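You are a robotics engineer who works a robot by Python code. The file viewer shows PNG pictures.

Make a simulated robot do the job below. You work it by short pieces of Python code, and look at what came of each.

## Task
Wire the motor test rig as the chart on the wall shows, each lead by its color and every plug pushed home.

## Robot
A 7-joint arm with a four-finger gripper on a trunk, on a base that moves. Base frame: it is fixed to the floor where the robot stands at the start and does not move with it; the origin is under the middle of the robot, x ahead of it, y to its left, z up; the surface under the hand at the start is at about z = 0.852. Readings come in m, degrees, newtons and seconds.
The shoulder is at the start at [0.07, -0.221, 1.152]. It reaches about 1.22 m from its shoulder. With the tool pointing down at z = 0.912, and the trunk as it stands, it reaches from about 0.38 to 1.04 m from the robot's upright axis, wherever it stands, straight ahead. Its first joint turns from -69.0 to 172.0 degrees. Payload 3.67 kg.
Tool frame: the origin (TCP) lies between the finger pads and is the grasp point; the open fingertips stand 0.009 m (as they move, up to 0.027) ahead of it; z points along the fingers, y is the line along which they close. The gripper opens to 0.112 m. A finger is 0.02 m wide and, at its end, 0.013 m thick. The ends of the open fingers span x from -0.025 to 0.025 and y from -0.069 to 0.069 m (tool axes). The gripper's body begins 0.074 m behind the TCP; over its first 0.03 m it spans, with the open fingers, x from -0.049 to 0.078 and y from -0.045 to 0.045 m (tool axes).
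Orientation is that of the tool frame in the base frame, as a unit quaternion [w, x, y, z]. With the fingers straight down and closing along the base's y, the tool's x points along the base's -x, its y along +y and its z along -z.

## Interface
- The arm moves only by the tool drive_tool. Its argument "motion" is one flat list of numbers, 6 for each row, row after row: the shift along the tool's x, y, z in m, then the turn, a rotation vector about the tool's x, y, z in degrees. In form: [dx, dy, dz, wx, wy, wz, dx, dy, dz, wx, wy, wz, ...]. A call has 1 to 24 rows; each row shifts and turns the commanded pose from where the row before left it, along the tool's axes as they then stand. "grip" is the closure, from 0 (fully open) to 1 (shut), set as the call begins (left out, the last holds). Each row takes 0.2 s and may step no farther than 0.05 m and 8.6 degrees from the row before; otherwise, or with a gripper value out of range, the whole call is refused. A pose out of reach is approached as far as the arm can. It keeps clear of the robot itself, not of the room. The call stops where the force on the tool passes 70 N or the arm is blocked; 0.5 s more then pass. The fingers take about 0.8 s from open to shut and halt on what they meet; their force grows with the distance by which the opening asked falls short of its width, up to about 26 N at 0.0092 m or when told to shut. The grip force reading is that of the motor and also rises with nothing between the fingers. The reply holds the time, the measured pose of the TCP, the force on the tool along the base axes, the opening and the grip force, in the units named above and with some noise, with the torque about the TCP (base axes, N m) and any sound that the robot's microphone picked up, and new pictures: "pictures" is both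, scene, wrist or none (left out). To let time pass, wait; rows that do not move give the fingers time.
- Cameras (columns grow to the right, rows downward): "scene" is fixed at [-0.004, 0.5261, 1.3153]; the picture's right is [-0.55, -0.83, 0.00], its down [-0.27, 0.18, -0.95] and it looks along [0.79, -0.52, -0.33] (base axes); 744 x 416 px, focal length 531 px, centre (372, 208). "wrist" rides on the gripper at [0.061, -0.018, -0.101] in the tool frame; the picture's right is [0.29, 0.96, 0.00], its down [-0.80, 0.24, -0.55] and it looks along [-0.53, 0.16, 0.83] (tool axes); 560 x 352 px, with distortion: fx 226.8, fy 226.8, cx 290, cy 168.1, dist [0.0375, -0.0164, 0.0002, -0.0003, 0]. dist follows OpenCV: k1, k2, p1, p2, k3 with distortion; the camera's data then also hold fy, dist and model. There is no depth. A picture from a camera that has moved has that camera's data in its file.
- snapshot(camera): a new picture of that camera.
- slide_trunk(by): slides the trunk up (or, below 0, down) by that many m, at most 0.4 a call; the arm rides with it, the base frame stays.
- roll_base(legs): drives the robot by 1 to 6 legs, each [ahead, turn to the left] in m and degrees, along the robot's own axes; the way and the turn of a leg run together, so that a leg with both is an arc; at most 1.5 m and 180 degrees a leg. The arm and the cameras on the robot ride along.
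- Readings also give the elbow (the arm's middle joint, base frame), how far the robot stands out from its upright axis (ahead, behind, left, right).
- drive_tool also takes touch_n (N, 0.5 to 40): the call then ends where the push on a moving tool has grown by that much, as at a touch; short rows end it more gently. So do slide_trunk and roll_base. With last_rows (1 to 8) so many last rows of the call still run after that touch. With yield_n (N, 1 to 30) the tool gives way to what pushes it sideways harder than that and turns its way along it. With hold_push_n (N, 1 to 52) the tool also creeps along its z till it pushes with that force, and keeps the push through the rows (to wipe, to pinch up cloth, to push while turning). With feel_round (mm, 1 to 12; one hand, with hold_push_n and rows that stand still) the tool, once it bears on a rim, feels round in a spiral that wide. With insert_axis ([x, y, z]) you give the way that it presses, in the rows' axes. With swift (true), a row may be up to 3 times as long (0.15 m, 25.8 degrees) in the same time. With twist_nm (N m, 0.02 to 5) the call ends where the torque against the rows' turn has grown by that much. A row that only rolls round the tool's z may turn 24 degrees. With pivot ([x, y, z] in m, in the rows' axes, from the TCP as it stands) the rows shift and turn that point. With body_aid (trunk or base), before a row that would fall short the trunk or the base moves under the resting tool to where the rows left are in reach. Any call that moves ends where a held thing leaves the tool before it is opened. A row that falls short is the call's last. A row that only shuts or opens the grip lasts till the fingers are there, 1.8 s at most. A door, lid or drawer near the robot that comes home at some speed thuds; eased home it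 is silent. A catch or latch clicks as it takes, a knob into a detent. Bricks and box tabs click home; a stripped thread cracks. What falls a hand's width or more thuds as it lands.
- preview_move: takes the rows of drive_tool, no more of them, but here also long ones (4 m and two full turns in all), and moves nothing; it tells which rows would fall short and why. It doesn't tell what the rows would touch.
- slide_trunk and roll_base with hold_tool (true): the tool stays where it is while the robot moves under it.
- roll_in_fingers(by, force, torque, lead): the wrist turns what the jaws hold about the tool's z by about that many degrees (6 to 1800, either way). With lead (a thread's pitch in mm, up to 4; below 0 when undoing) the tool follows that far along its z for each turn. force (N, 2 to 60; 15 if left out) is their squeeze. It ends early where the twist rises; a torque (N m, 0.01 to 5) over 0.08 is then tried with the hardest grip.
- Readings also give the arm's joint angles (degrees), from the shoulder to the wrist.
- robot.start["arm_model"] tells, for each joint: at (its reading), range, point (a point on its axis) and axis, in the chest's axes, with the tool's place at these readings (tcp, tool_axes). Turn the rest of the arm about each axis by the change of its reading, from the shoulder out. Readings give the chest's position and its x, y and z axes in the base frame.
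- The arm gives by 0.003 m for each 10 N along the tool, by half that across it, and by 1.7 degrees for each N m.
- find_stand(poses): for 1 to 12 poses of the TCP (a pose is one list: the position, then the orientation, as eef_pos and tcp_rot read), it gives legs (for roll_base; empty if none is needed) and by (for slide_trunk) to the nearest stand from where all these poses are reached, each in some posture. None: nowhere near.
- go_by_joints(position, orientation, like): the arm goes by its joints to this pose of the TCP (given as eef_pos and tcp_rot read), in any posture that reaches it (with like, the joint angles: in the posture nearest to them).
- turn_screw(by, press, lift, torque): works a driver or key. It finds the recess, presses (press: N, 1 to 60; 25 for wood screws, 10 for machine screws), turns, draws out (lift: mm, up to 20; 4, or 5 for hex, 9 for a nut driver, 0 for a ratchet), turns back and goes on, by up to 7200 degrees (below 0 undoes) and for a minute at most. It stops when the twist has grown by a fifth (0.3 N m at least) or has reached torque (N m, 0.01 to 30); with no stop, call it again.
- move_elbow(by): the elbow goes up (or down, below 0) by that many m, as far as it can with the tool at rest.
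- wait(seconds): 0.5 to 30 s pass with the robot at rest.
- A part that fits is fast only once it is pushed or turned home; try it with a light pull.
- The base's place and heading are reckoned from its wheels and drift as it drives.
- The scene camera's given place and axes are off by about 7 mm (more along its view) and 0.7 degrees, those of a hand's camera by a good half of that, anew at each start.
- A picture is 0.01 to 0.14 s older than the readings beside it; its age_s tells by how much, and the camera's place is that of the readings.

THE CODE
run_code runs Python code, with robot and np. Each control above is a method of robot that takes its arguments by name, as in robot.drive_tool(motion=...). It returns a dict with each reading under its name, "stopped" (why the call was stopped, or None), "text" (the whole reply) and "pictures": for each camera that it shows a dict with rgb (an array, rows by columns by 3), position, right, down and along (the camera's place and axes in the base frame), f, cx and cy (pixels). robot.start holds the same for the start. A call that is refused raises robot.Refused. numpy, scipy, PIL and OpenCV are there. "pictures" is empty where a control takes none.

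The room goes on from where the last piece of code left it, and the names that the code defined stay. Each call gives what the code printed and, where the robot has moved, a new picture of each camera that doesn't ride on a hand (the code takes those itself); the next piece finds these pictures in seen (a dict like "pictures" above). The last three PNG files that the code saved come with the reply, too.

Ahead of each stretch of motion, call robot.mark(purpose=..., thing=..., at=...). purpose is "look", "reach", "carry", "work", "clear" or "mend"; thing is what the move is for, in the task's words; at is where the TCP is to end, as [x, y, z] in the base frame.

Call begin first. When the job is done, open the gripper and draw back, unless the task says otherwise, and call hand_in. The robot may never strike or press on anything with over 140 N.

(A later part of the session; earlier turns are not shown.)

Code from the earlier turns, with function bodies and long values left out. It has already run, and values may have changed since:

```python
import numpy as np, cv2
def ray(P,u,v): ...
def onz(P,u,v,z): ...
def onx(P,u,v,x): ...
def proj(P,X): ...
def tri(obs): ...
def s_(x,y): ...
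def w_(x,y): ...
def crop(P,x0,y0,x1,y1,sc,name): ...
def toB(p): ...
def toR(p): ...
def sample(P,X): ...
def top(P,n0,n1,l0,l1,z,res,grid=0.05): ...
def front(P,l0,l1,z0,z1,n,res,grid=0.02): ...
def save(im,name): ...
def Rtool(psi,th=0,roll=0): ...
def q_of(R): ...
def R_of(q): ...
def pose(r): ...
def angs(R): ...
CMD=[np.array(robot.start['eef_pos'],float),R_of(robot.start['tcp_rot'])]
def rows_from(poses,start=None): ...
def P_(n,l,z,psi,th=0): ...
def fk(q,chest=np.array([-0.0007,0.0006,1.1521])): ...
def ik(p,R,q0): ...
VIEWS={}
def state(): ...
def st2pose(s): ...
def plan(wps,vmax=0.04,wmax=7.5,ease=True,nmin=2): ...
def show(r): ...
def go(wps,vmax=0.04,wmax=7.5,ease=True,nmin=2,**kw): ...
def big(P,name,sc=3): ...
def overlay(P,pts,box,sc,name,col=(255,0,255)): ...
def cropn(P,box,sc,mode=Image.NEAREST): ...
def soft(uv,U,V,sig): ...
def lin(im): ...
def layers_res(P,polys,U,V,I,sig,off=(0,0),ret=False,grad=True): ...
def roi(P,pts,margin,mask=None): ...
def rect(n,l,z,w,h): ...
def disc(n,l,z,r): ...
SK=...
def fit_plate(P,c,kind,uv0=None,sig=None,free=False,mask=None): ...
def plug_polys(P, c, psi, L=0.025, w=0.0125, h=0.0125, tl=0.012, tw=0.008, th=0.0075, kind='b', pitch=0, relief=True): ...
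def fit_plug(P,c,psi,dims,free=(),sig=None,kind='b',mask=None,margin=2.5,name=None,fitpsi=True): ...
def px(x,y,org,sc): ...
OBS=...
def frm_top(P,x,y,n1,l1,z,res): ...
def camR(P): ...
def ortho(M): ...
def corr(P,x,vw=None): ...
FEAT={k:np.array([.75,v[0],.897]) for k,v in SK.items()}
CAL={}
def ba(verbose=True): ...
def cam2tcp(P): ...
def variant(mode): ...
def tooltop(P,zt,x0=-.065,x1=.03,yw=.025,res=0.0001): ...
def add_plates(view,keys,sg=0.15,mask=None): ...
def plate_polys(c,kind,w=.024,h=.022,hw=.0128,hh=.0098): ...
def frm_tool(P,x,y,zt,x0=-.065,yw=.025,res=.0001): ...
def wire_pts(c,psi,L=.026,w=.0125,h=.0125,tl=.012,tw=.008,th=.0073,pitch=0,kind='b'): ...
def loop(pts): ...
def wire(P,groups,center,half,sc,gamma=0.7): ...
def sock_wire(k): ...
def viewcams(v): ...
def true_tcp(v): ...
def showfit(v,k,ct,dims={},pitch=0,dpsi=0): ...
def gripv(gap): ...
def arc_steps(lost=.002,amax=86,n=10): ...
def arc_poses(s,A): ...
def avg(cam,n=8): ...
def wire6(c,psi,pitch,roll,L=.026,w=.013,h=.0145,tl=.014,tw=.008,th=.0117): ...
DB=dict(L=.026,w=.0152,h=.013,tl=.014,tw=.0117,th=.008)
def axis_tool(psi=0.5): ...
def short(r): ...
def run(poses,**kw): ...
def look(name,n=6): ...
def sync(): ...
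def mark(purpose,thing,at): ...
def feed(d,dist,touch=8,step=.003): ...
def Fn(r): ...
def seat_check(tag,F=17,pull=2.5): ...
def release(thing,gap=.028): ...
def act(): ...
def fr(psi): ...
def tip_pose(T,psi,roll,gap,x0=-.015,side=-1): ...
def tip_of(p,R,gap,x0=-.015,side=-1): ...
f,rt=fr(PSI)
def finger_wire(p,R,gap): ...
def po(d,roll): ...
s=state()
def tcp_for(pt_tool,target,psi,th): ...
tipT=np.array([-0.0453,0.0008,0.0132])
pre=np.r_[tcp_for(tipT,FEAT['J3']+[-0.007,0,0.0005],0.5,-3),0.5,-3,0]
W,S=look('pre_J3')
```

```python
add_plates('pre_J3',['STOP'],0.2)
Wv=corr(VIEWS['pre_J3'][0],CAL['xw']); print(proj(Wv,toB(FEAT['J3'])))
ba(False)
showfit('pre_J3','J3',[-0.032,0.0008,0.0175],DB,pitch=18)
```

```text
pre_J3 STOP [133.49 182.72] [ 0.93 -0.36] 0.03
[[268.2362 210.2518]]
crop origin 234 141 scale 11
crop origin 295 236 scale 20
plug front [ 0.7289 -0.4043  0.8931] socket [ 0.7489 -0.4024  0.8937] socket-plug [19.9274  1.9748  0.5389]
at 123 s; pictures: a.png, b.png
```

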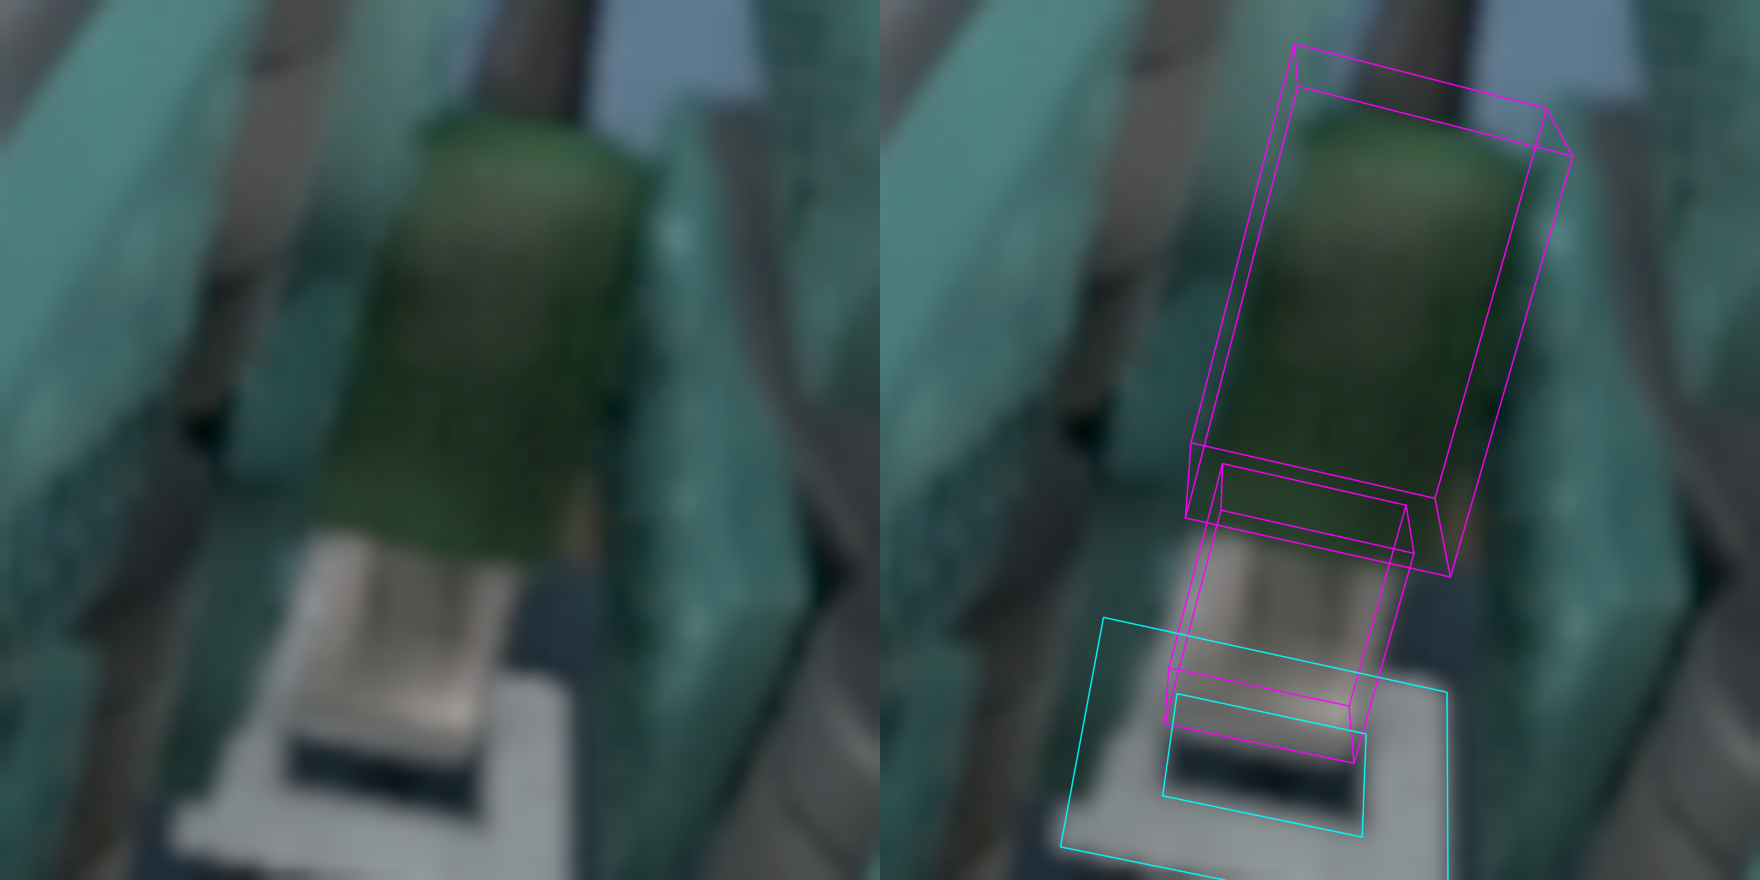

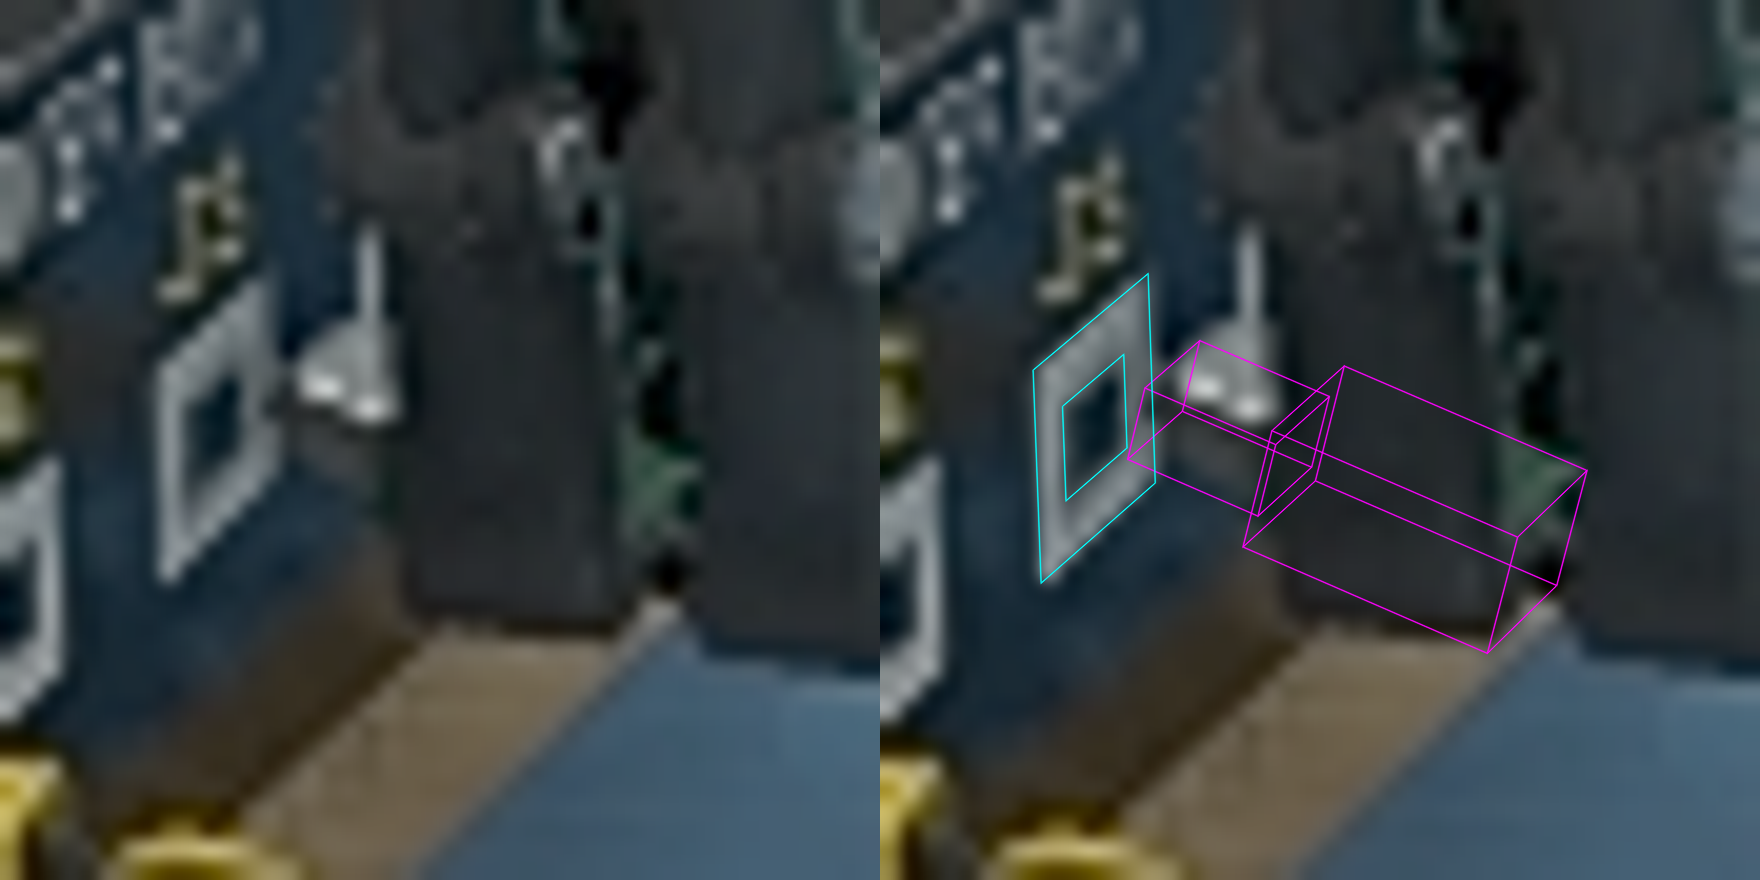

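```python
Wc,Sc=viewcams('pre_J3'); p,R=true_tcp('pre_J3'); psi,th,_=angs(R)
Sc=dict(Sc); Sc['rgb']=avg('scene',20)['rgb']
ims=[]
for ct,pit in (([-0.0318,0.0006,0.0163],18),):
    c=toR(p+R@np.array(ct)); G=[(wire_pts(c,psi,pitch=th+pit,**DB),(255,0,255)),(sock_wire('J3'),(0,255,255)),(finger_wire(p,R,0.0164+.026),(255,255,0))]
    tip=c+0.014*np.array([np.cos(np.radians(th+pit)),0,np.sin(np.radians(th+pit))]); print(c,tip,(FEAT['J3']-tip)*1000)
    save(wire(Sc,G,c+[.0,0,0],17,27,gamma=.55),'b.png'); save(wire(Wc,G,c+[.004,0,0],28,16),'a.png')
```

```text
[ 0.7288 -0.4046  0.8943] [ 0.7423 -0.4046  0.898 ] [ 6.5473  2.1803 -4.3112]
crop origin 298 240 scale 27
crop origin 243 164 scale 16
at 123 s; pictures: b.png, a.png
```

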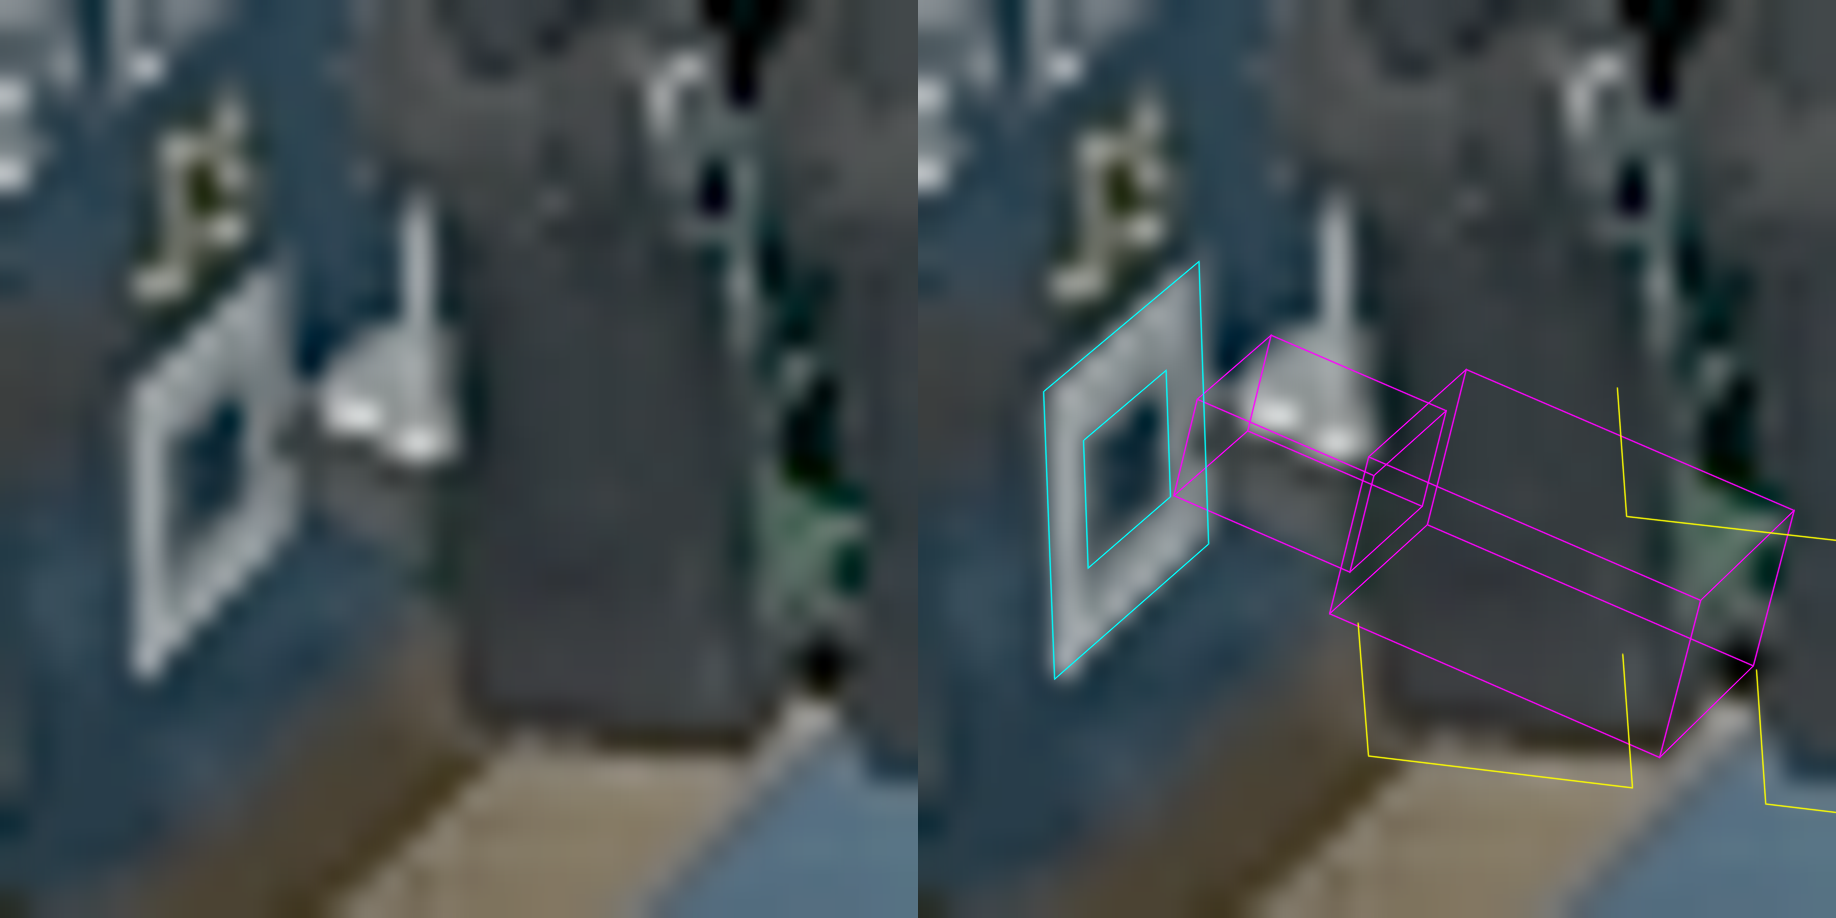

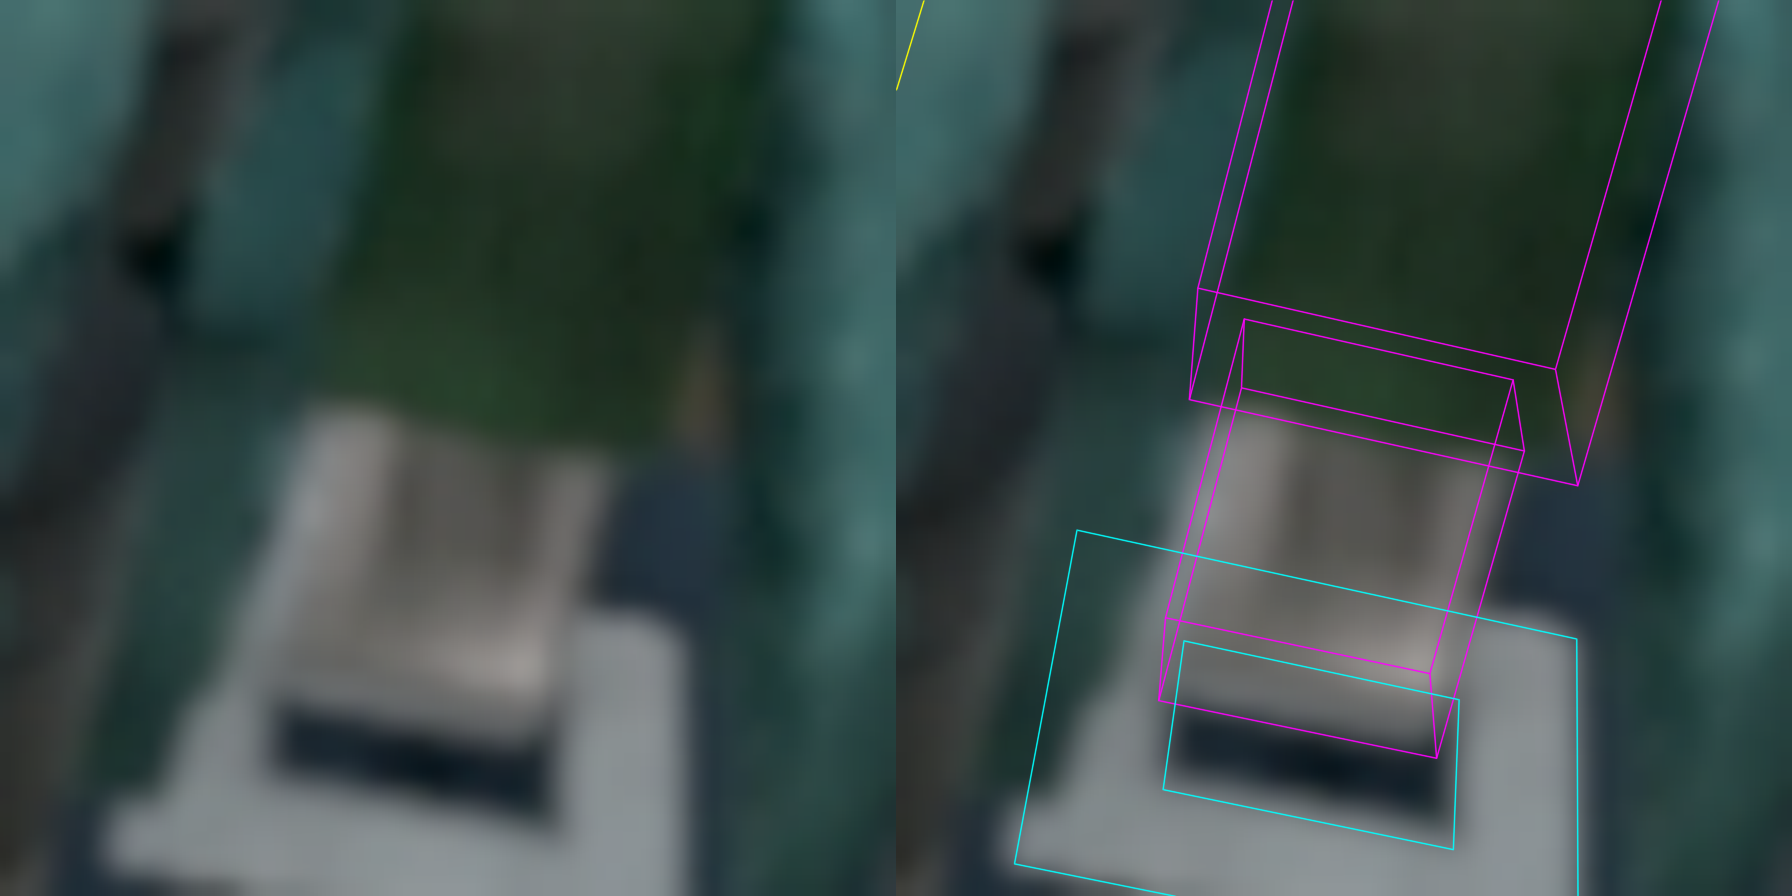

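```python
s=state(); d=np.array([0.004,0.0023,-0.0043,0.2,0,-0.2])
mark('work','green plug into J3',s[:3]+[.02,.002,.005])
run([st2pose(s+d*np.array([.4,.8,.8,1,1,1])),st2pose(s+d)])
W,S=look('pre2_J3'); add_plates('pre2_J3',['STOP'],0.2); ba(False)
def nosefit(v,k,ct,pit,dims=DB,n=12):
    Wc,Sc=viewcams(v); p,R=true_tcp(v); psi,th,_=angs(R)
    c=toR(p+R@np.array(ct)); G=[(wire_pts(c,psi,pitch=th+pit,**dims),(255,0,255)),(sock_wire(k),(0,255,255))]
    a,b=np.radians([psi,th+pit]); tip=c+dims['tl']*np.array([np.cos(b)*np.cos(a),np.cos(b)*np.sin(a),np.sin(b)]); print('front',c,'tip',tip,'socket-tip mm',((FEAT[k]-tip)*1000).round(2))
    save(wire(Sc,G,c,17,27,gamma=.55),'b.png'); save(wire(Wc,G,c+[.001,0,0],32,14),'a.png')
nosefit('pre2_J3','J3',[-0.0318,0.0004,0.0163],18)
```

```text
[]
t 124.0 rig [ 0.7014 -0.4022  0.9066] ang [ 0.6  -2.72 -0.17] F [-0.5  0.3 -0.9] T [ 0.01 -0.01 -0.01] gap 0.0164 26.0 stop None
cam-read mm [-0.9 -0.5  1.2] cmd [ 0.7013 -0.4013  0.9054  0.7    -3.     -0.2   ]
pre2_J3 STOP [123.08 180.77] [0.58 0.23] 0.034
front [ 0.7323 -0.4017  0.8889] tip [ 0.7458 -0.4016  0.8925] socket-tip mm [ 3.04 -0.72  1.11]
crop origin 296 243 scale 27
crop origin 240 156 scale 14
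at 124 s; pictures: scene, b.png, a.png
```

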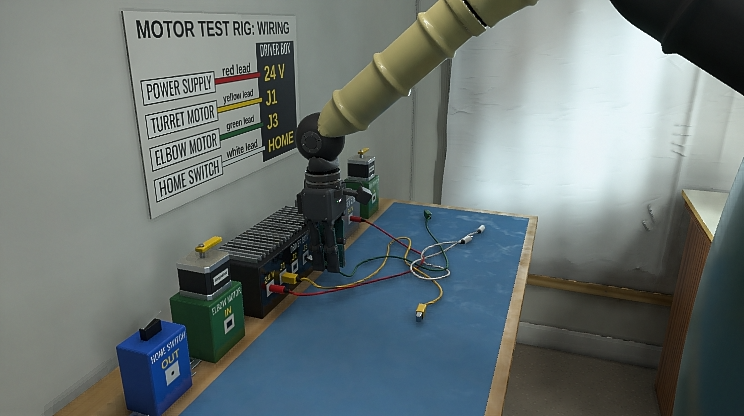

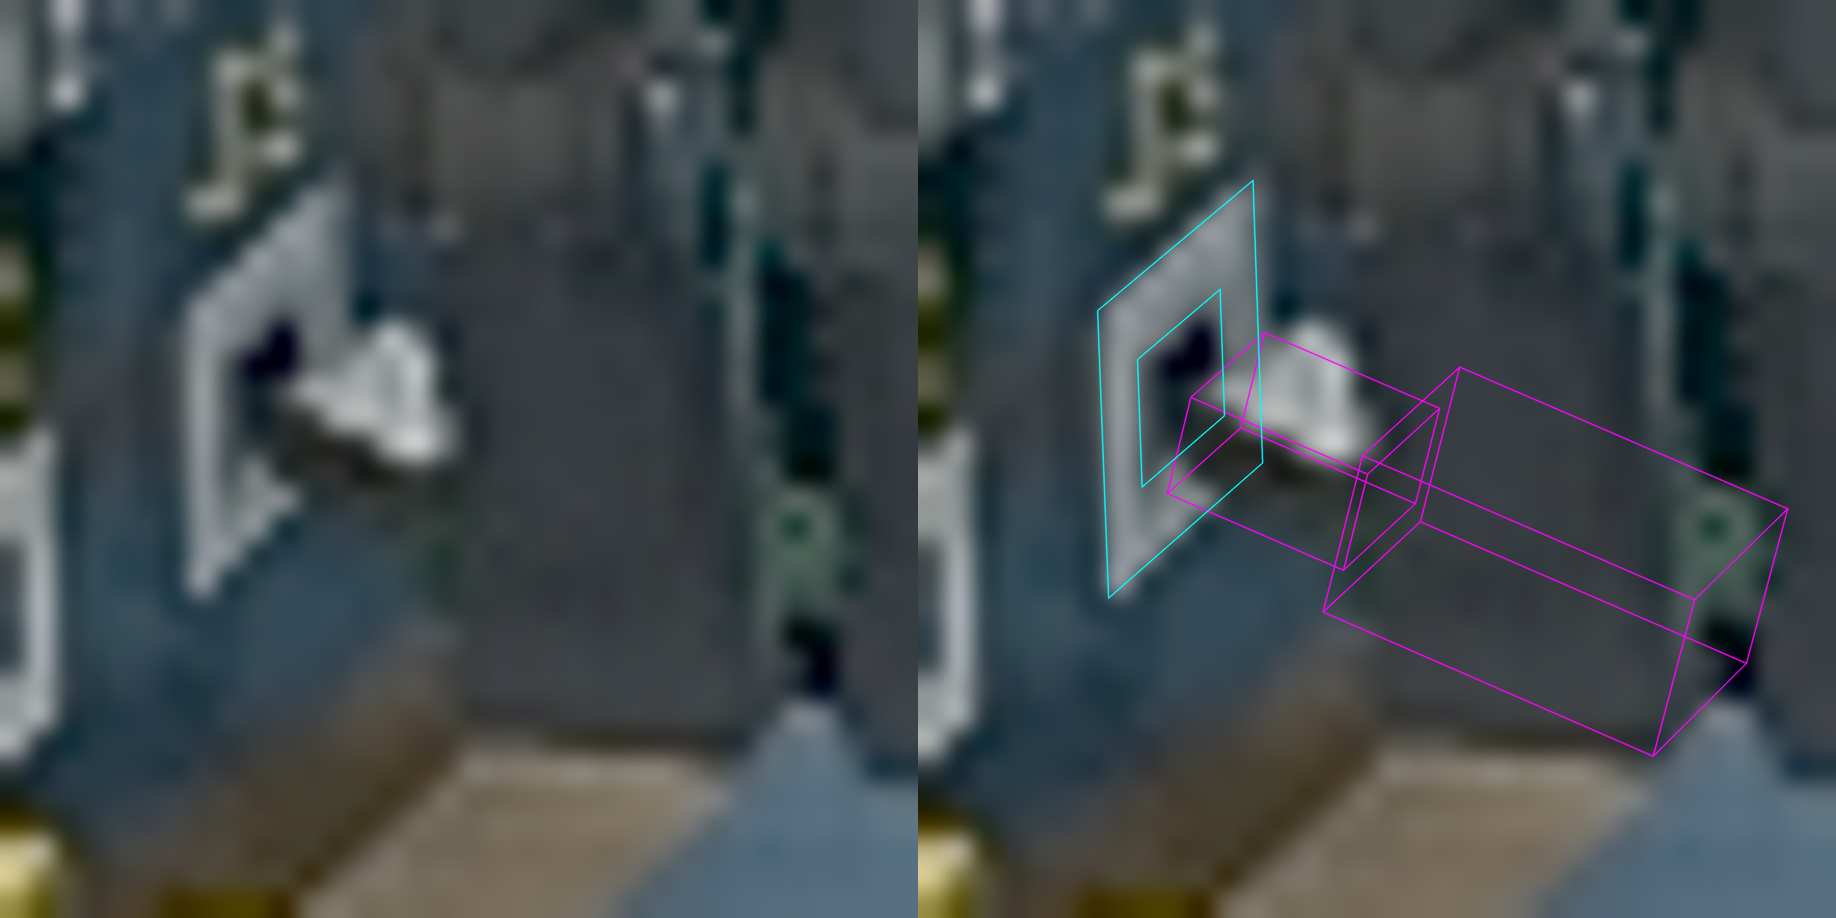

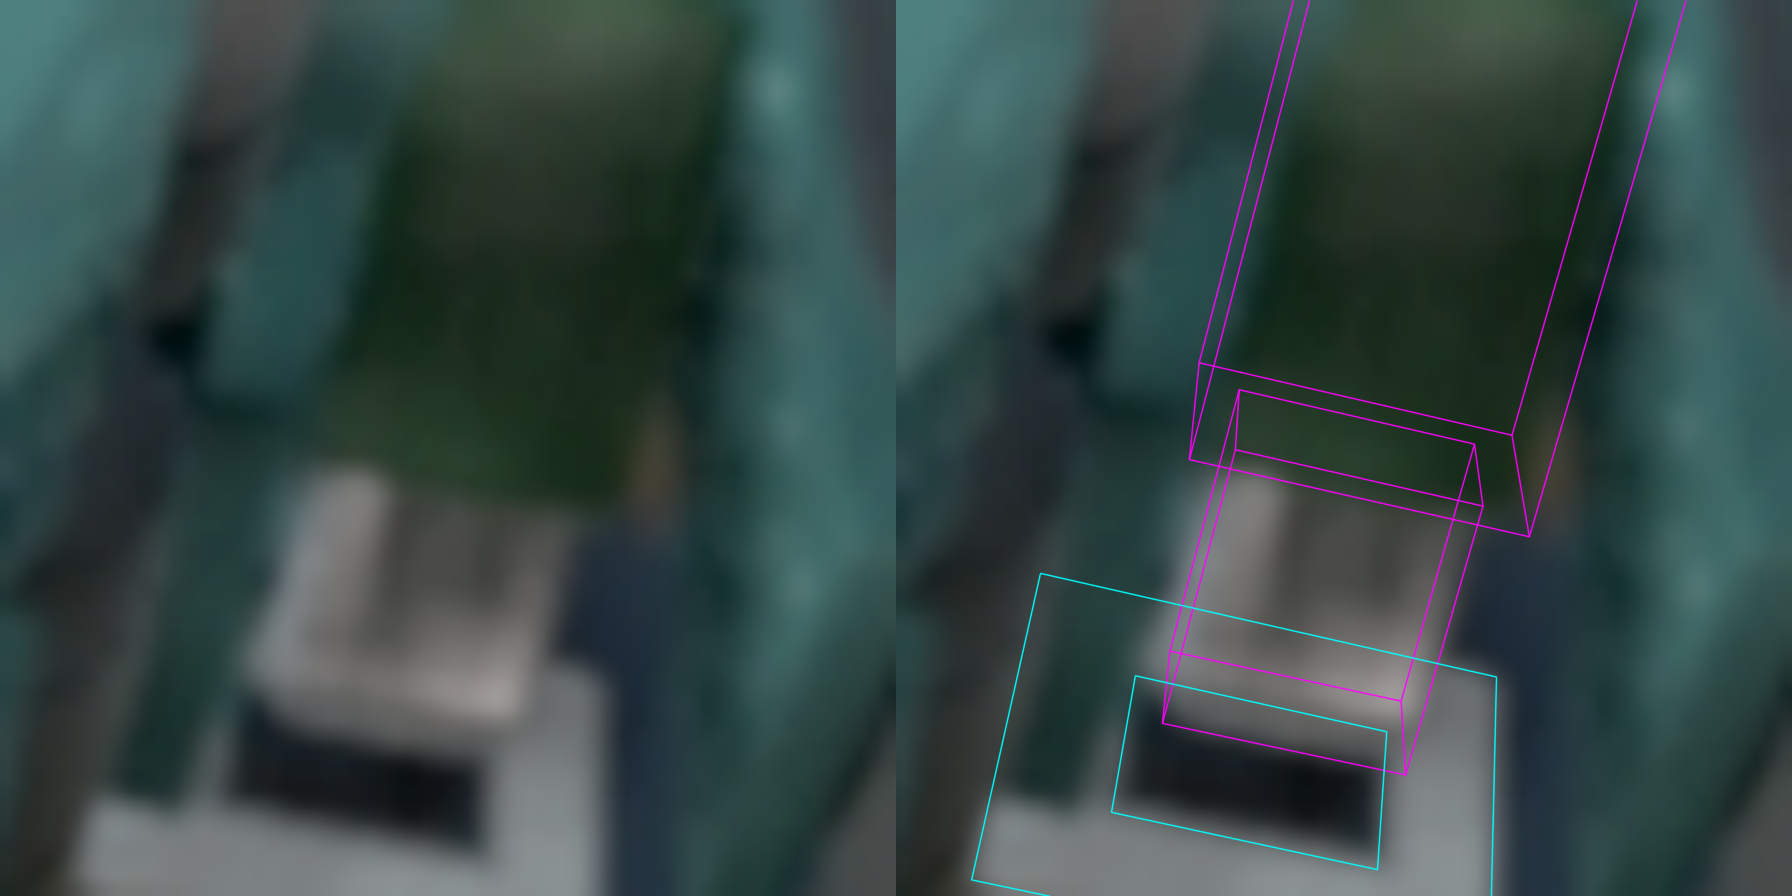

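```python
s=state()
r=run([st2pose(s+[x,-.0007,z,0,0,0]) for x,z in ((.0015,.0005),(.0035,.0007),(.0055,.0011),(.0075,.0015),(.0095,.002))],touch_n=3.5)
W,S=look('in_J3'); add_plates('in_J3',['STOP'],0.2); ba(False)
nosefit('in_J3','J3',[-0.0314,0.0004,0.0159],18)
```

```text
["stopped in row 4: the force on the tool changed by as much as was asked; the commanded pose now lies on the row's line, as far along as the tool got"]
t 125.3 rig [ 0.7063 -0.4031  0.9071] ang [ 0.75 -2.68 -0.06] F [-1.2  0.2  1. ] T [ 0.06 -0.01  0.01] gap 0.0164 25.5 stop stopped in row 4: the force on the tool changed by as much as was asked; the commanded pose now lies on the row's line, as far along as the tool got
cam-read mm [-0.6  0.5 -0.1] cmd [ 0.7063 -0.4031  0.9071  0.7465 -2.6833 -0.0555]
in_J3 STOP [124.25 173.89] [0.42 0.12] 0.032
front [ 0.7368 -0.4025  0.8898] tip [ 0.7503 -0.4023  0.8935] socket-tip mm [-1.45 -0.02  0.15]
crop origin 294 242 scale 27
crop origin 240 156 scale 14
at 125 s; pictures: scene, b.png, a.png
```

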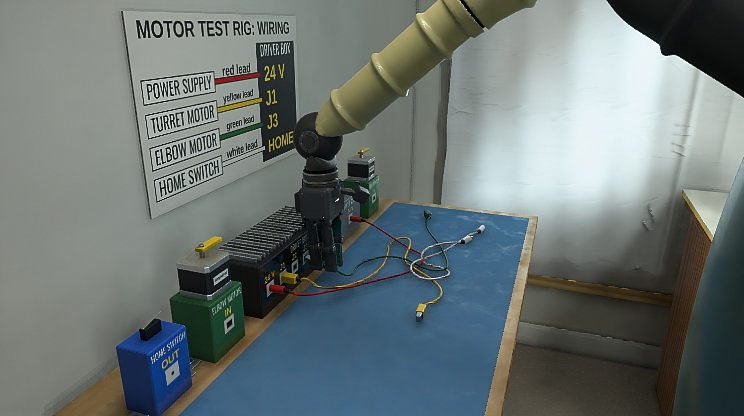

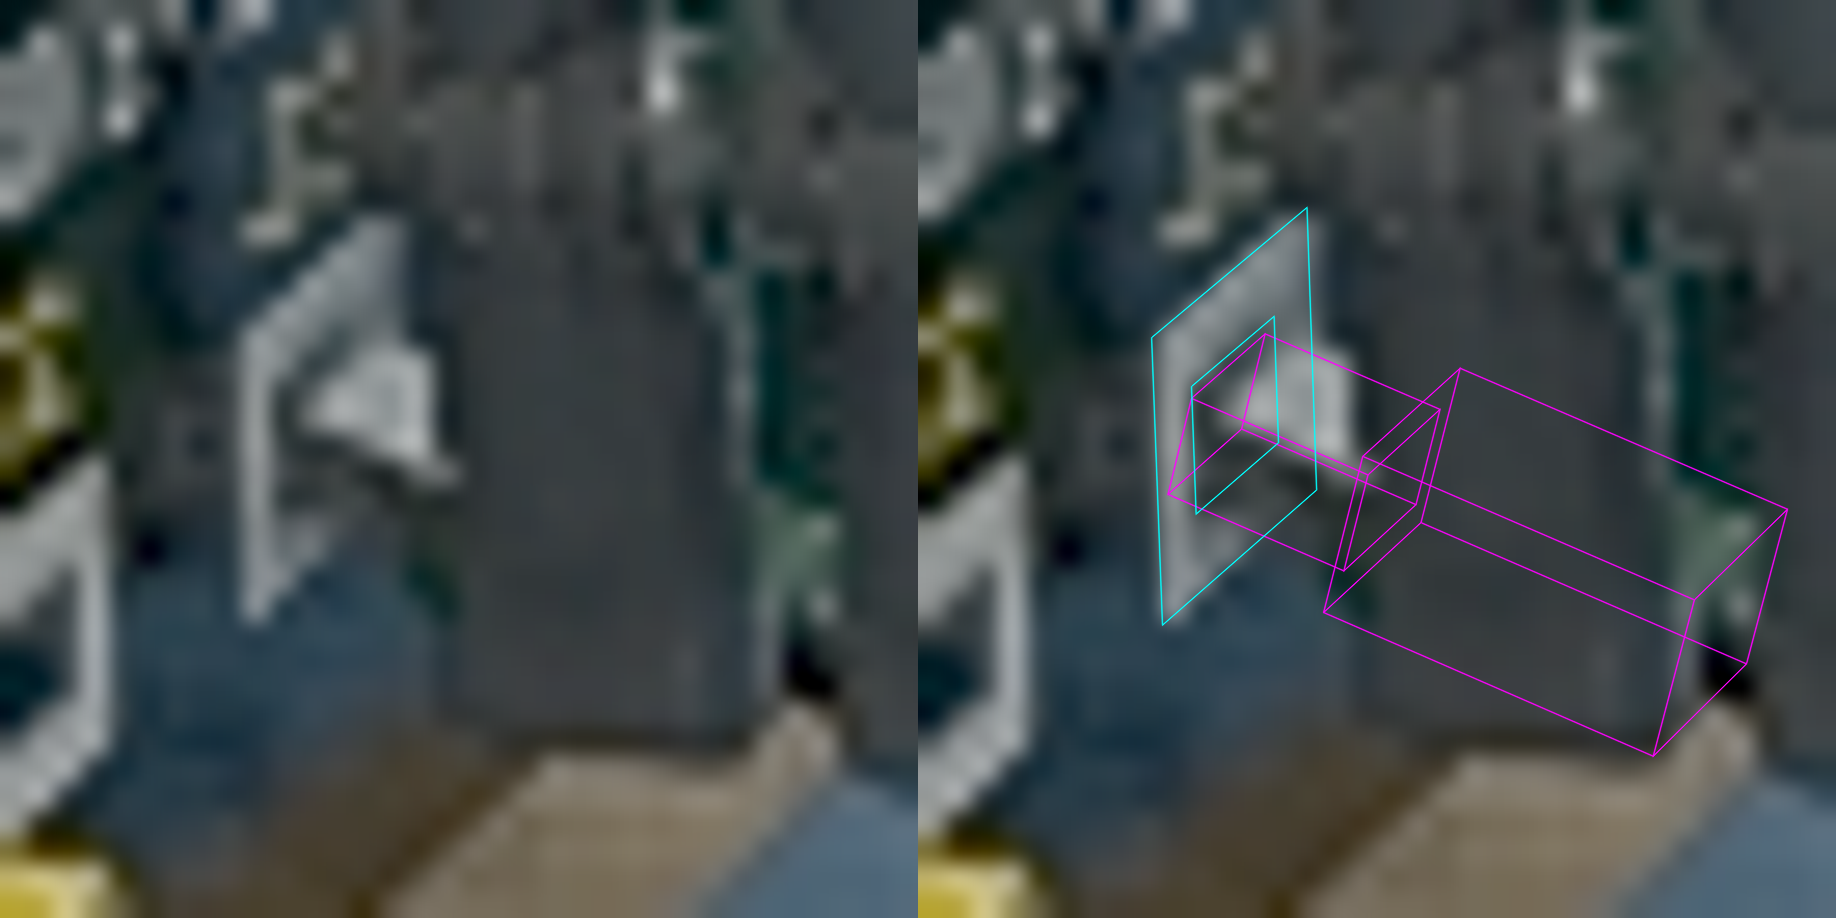

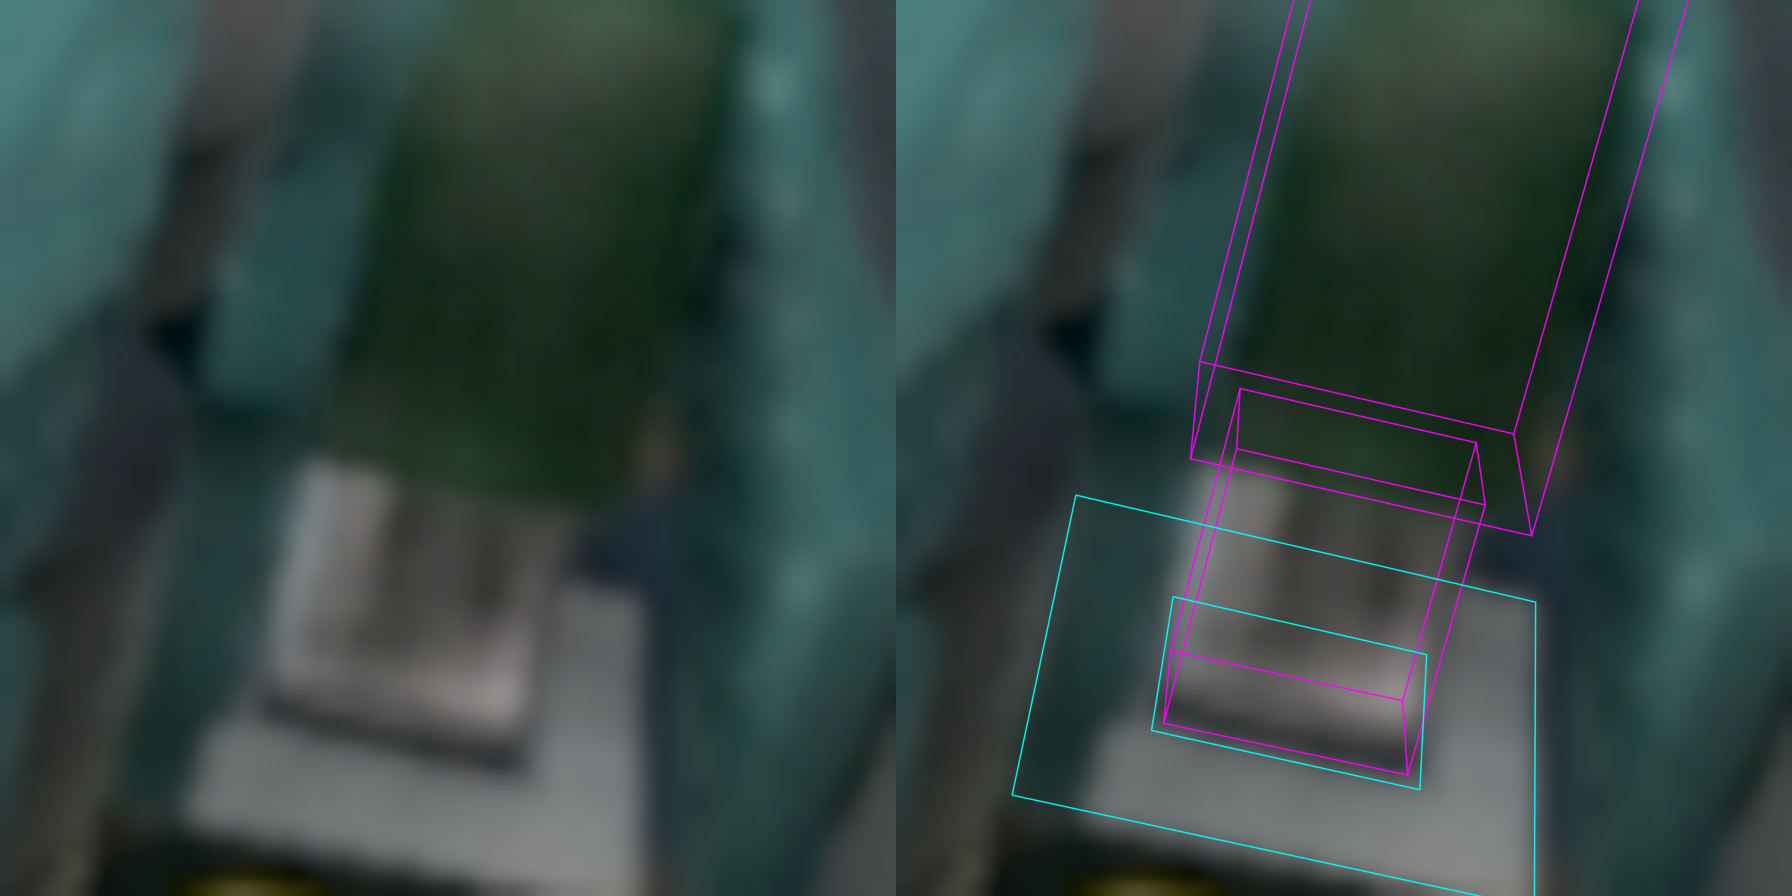

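```python
s=state()
r=run([st2pose(s+[x,0,z,0,0,0]) for x,z in ((.001,.0009),(.0022,.0016),(.0035,.0022),(.005,.003))],touch_n=5)
W,S=look('in2_J3'); add_plates('in2_J3',['STOP'],0.2); ba(False)
nosefit('in2_J3','J3',[-0.0314,0.0004,0.0159],18)
```

```text
["stopped in row 2: the force on the tool changed by as much as was asked; the commanded pose now lies on the row's line, as far along as the tool got"]
t 126.3 rig [ 0.7063 -0.4031  0.9072] ang [ 0.75 -2.68 -0.06] F [-0.6  0.5 -0.5] T [0.   0.02 0.04] gap 0.0164 25.3 stop stopped in row 2: the force on the tool changed by as much as was asked; the commanded pose now lies on the row's line, as far along as the tool got
cam-read mm [-0.6  0.5 -0.1] cmd [ 0.7063 -0.4031  0.9072  0.7465 -2.6833 -0.0555]
in2_J3 STOP [124.23 173.98] [0.23 0.28] 0.034
front [ 0.7368 -0.4024  0.8898] tip [ 0.7503 -0.4022  0.8935] socket-tip mm [-1.39 -0.04  0.13]
crop origin 294 242 scale 27
crop origin 240 156 scale 14
at 126 s; pictures: scene, b.png, a.png
```

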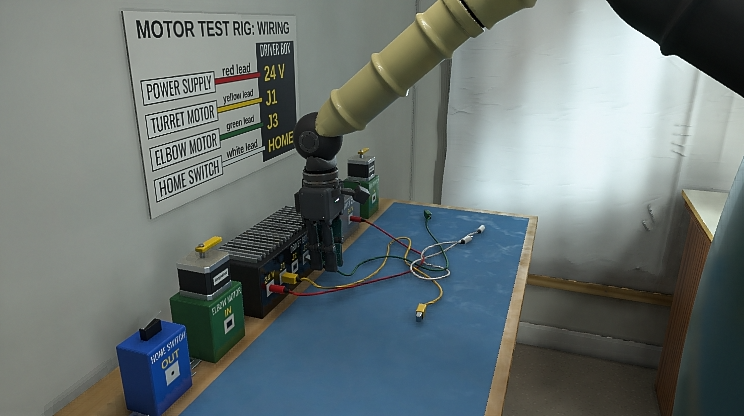

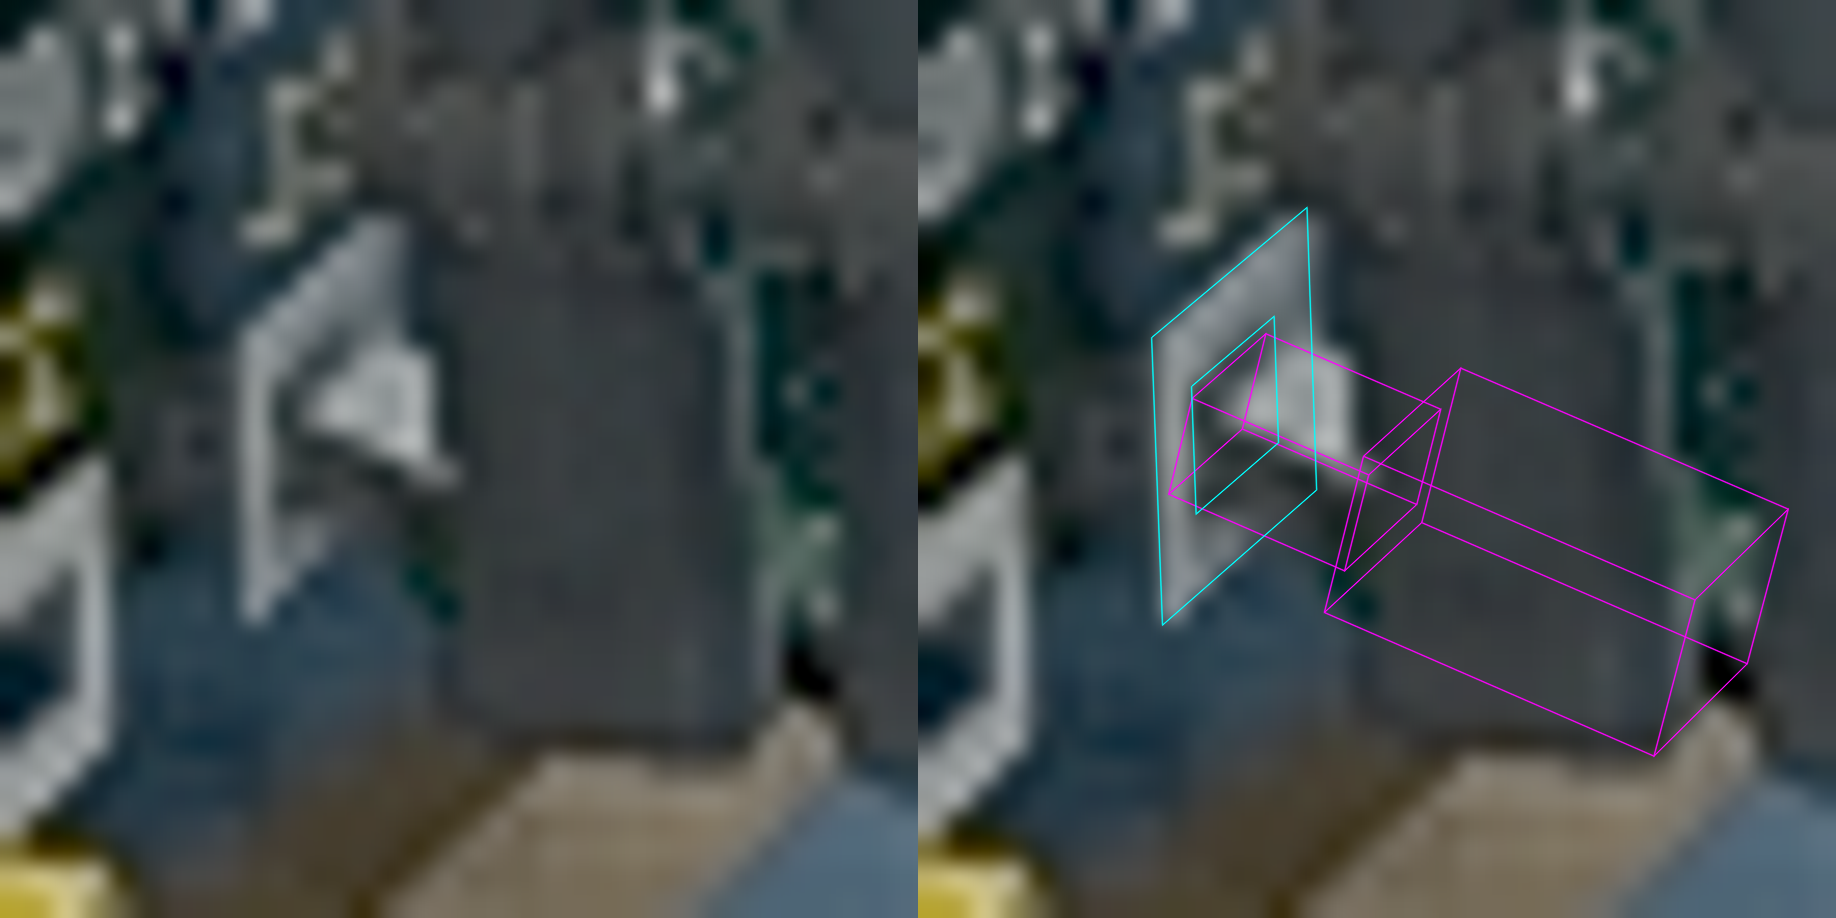

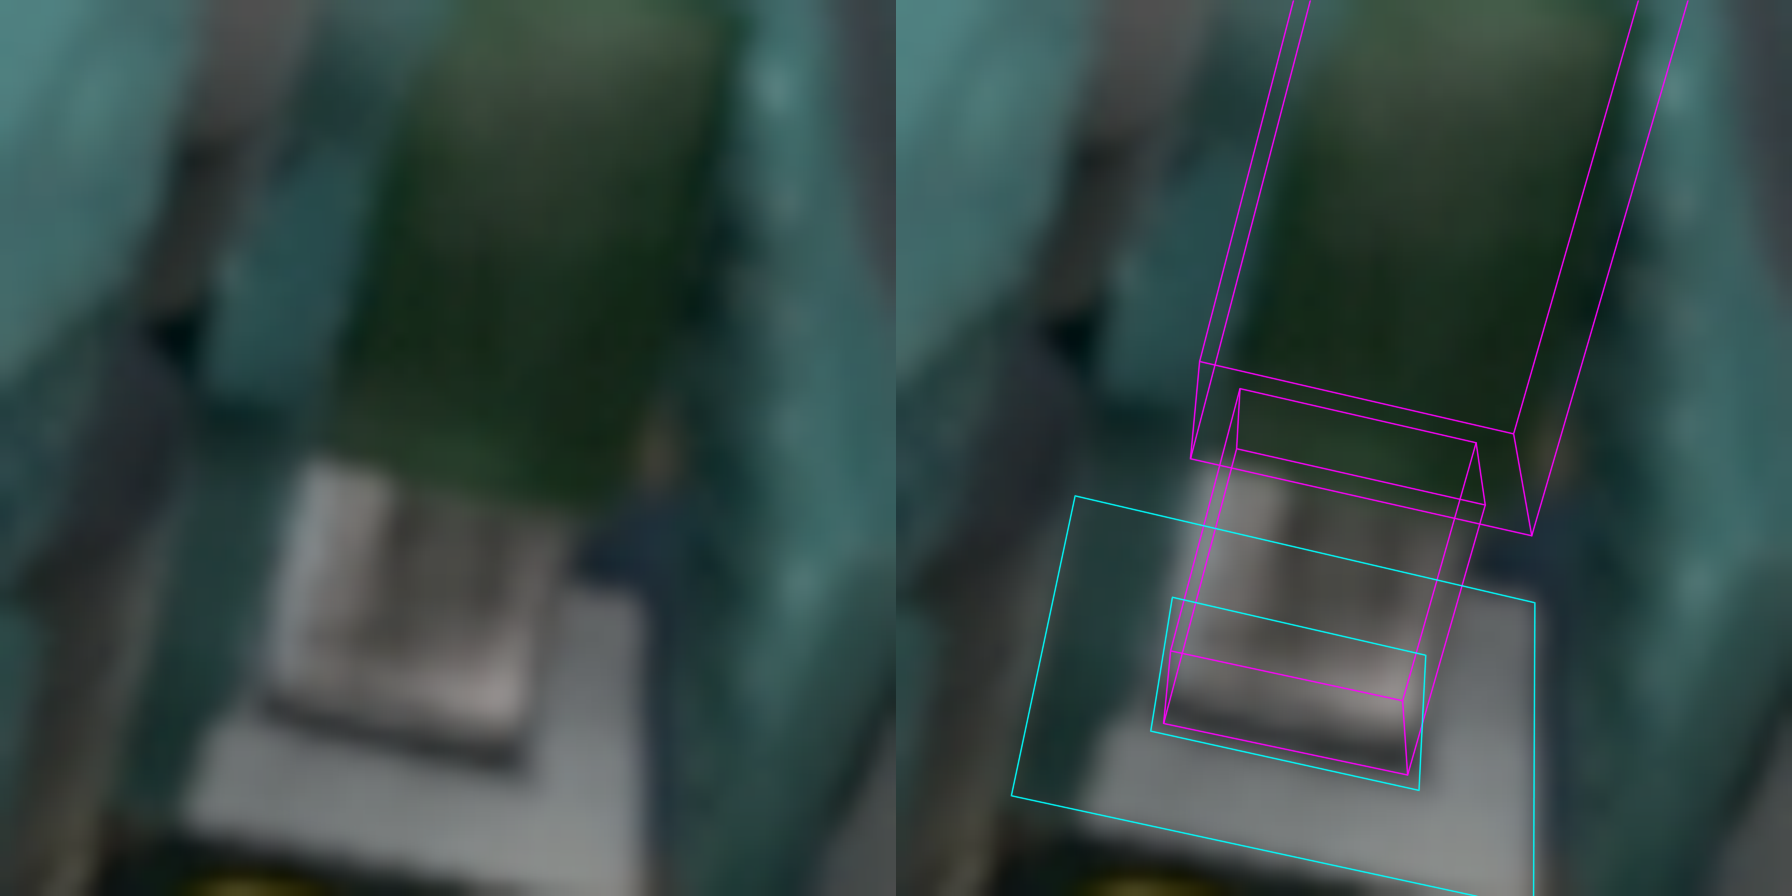

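```python
sync(); s=state(); tipT=np.array([-0.0447,0.0004,0.0116]); tip0=toR(CMD[0]+CMD[1]@tipT)
def at_tip(dx,dz,th): return st2pose(np.r_[tcp_for(tipT,tip0+[dx,0,dz],s[3],th),s[3],th,0])
r=run([at_tip(*a) for a in ((-.0003,.0001,-5.5),(0,.0002,-8.5),(.0008,.0003,-10.5),(.0025,.0004,-11),(.004,.0005,-11),(.0055,.0007,-11))],touch_n=6)
W,S=look('in3_J3'); add_plates('in3_J3',['STOP'],0.2); ba(False)
nosefit('in3_J3','J3',[-0.0314,0.0004,0.0159],18)
```

```text
["stopped in row 3: the force on the tool changed by as much as was asked; the commanded pose now lies on the row's line, as far along as the tool got"]
t 127.3 rig [ 0.707  -0.4028  0.9095] ang [ 0.75 -5.22 -0.04] F [-5.7 -0.3  5.2] T [-0.02 -0.08  0.  ] gap 0.016 25.8 stop stopped in row 3: the force on the tool changed by as much as was asked; the commanded pose now lies on the row's line, as far along as the tool got
cam-read mm [-1.7  0.5  0.7] cmd [ 0.707  -0.4028  0.9095  0.7469 -5.2185 -0.0394]
in3_J3 STOP [123.07 174.14] [-0.82  1.03] 0.04
front [ 0.7365 -0.4018  0.8904] tip [ 0.7501 -0.4017  0.8935] socket-tip mm [-1.16 -0.63  0.1 ]
crop origin 294 242 scale 27
crop origin 240 156 scale 14
at 127 s; pictures: scene, b.png, a.png
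```

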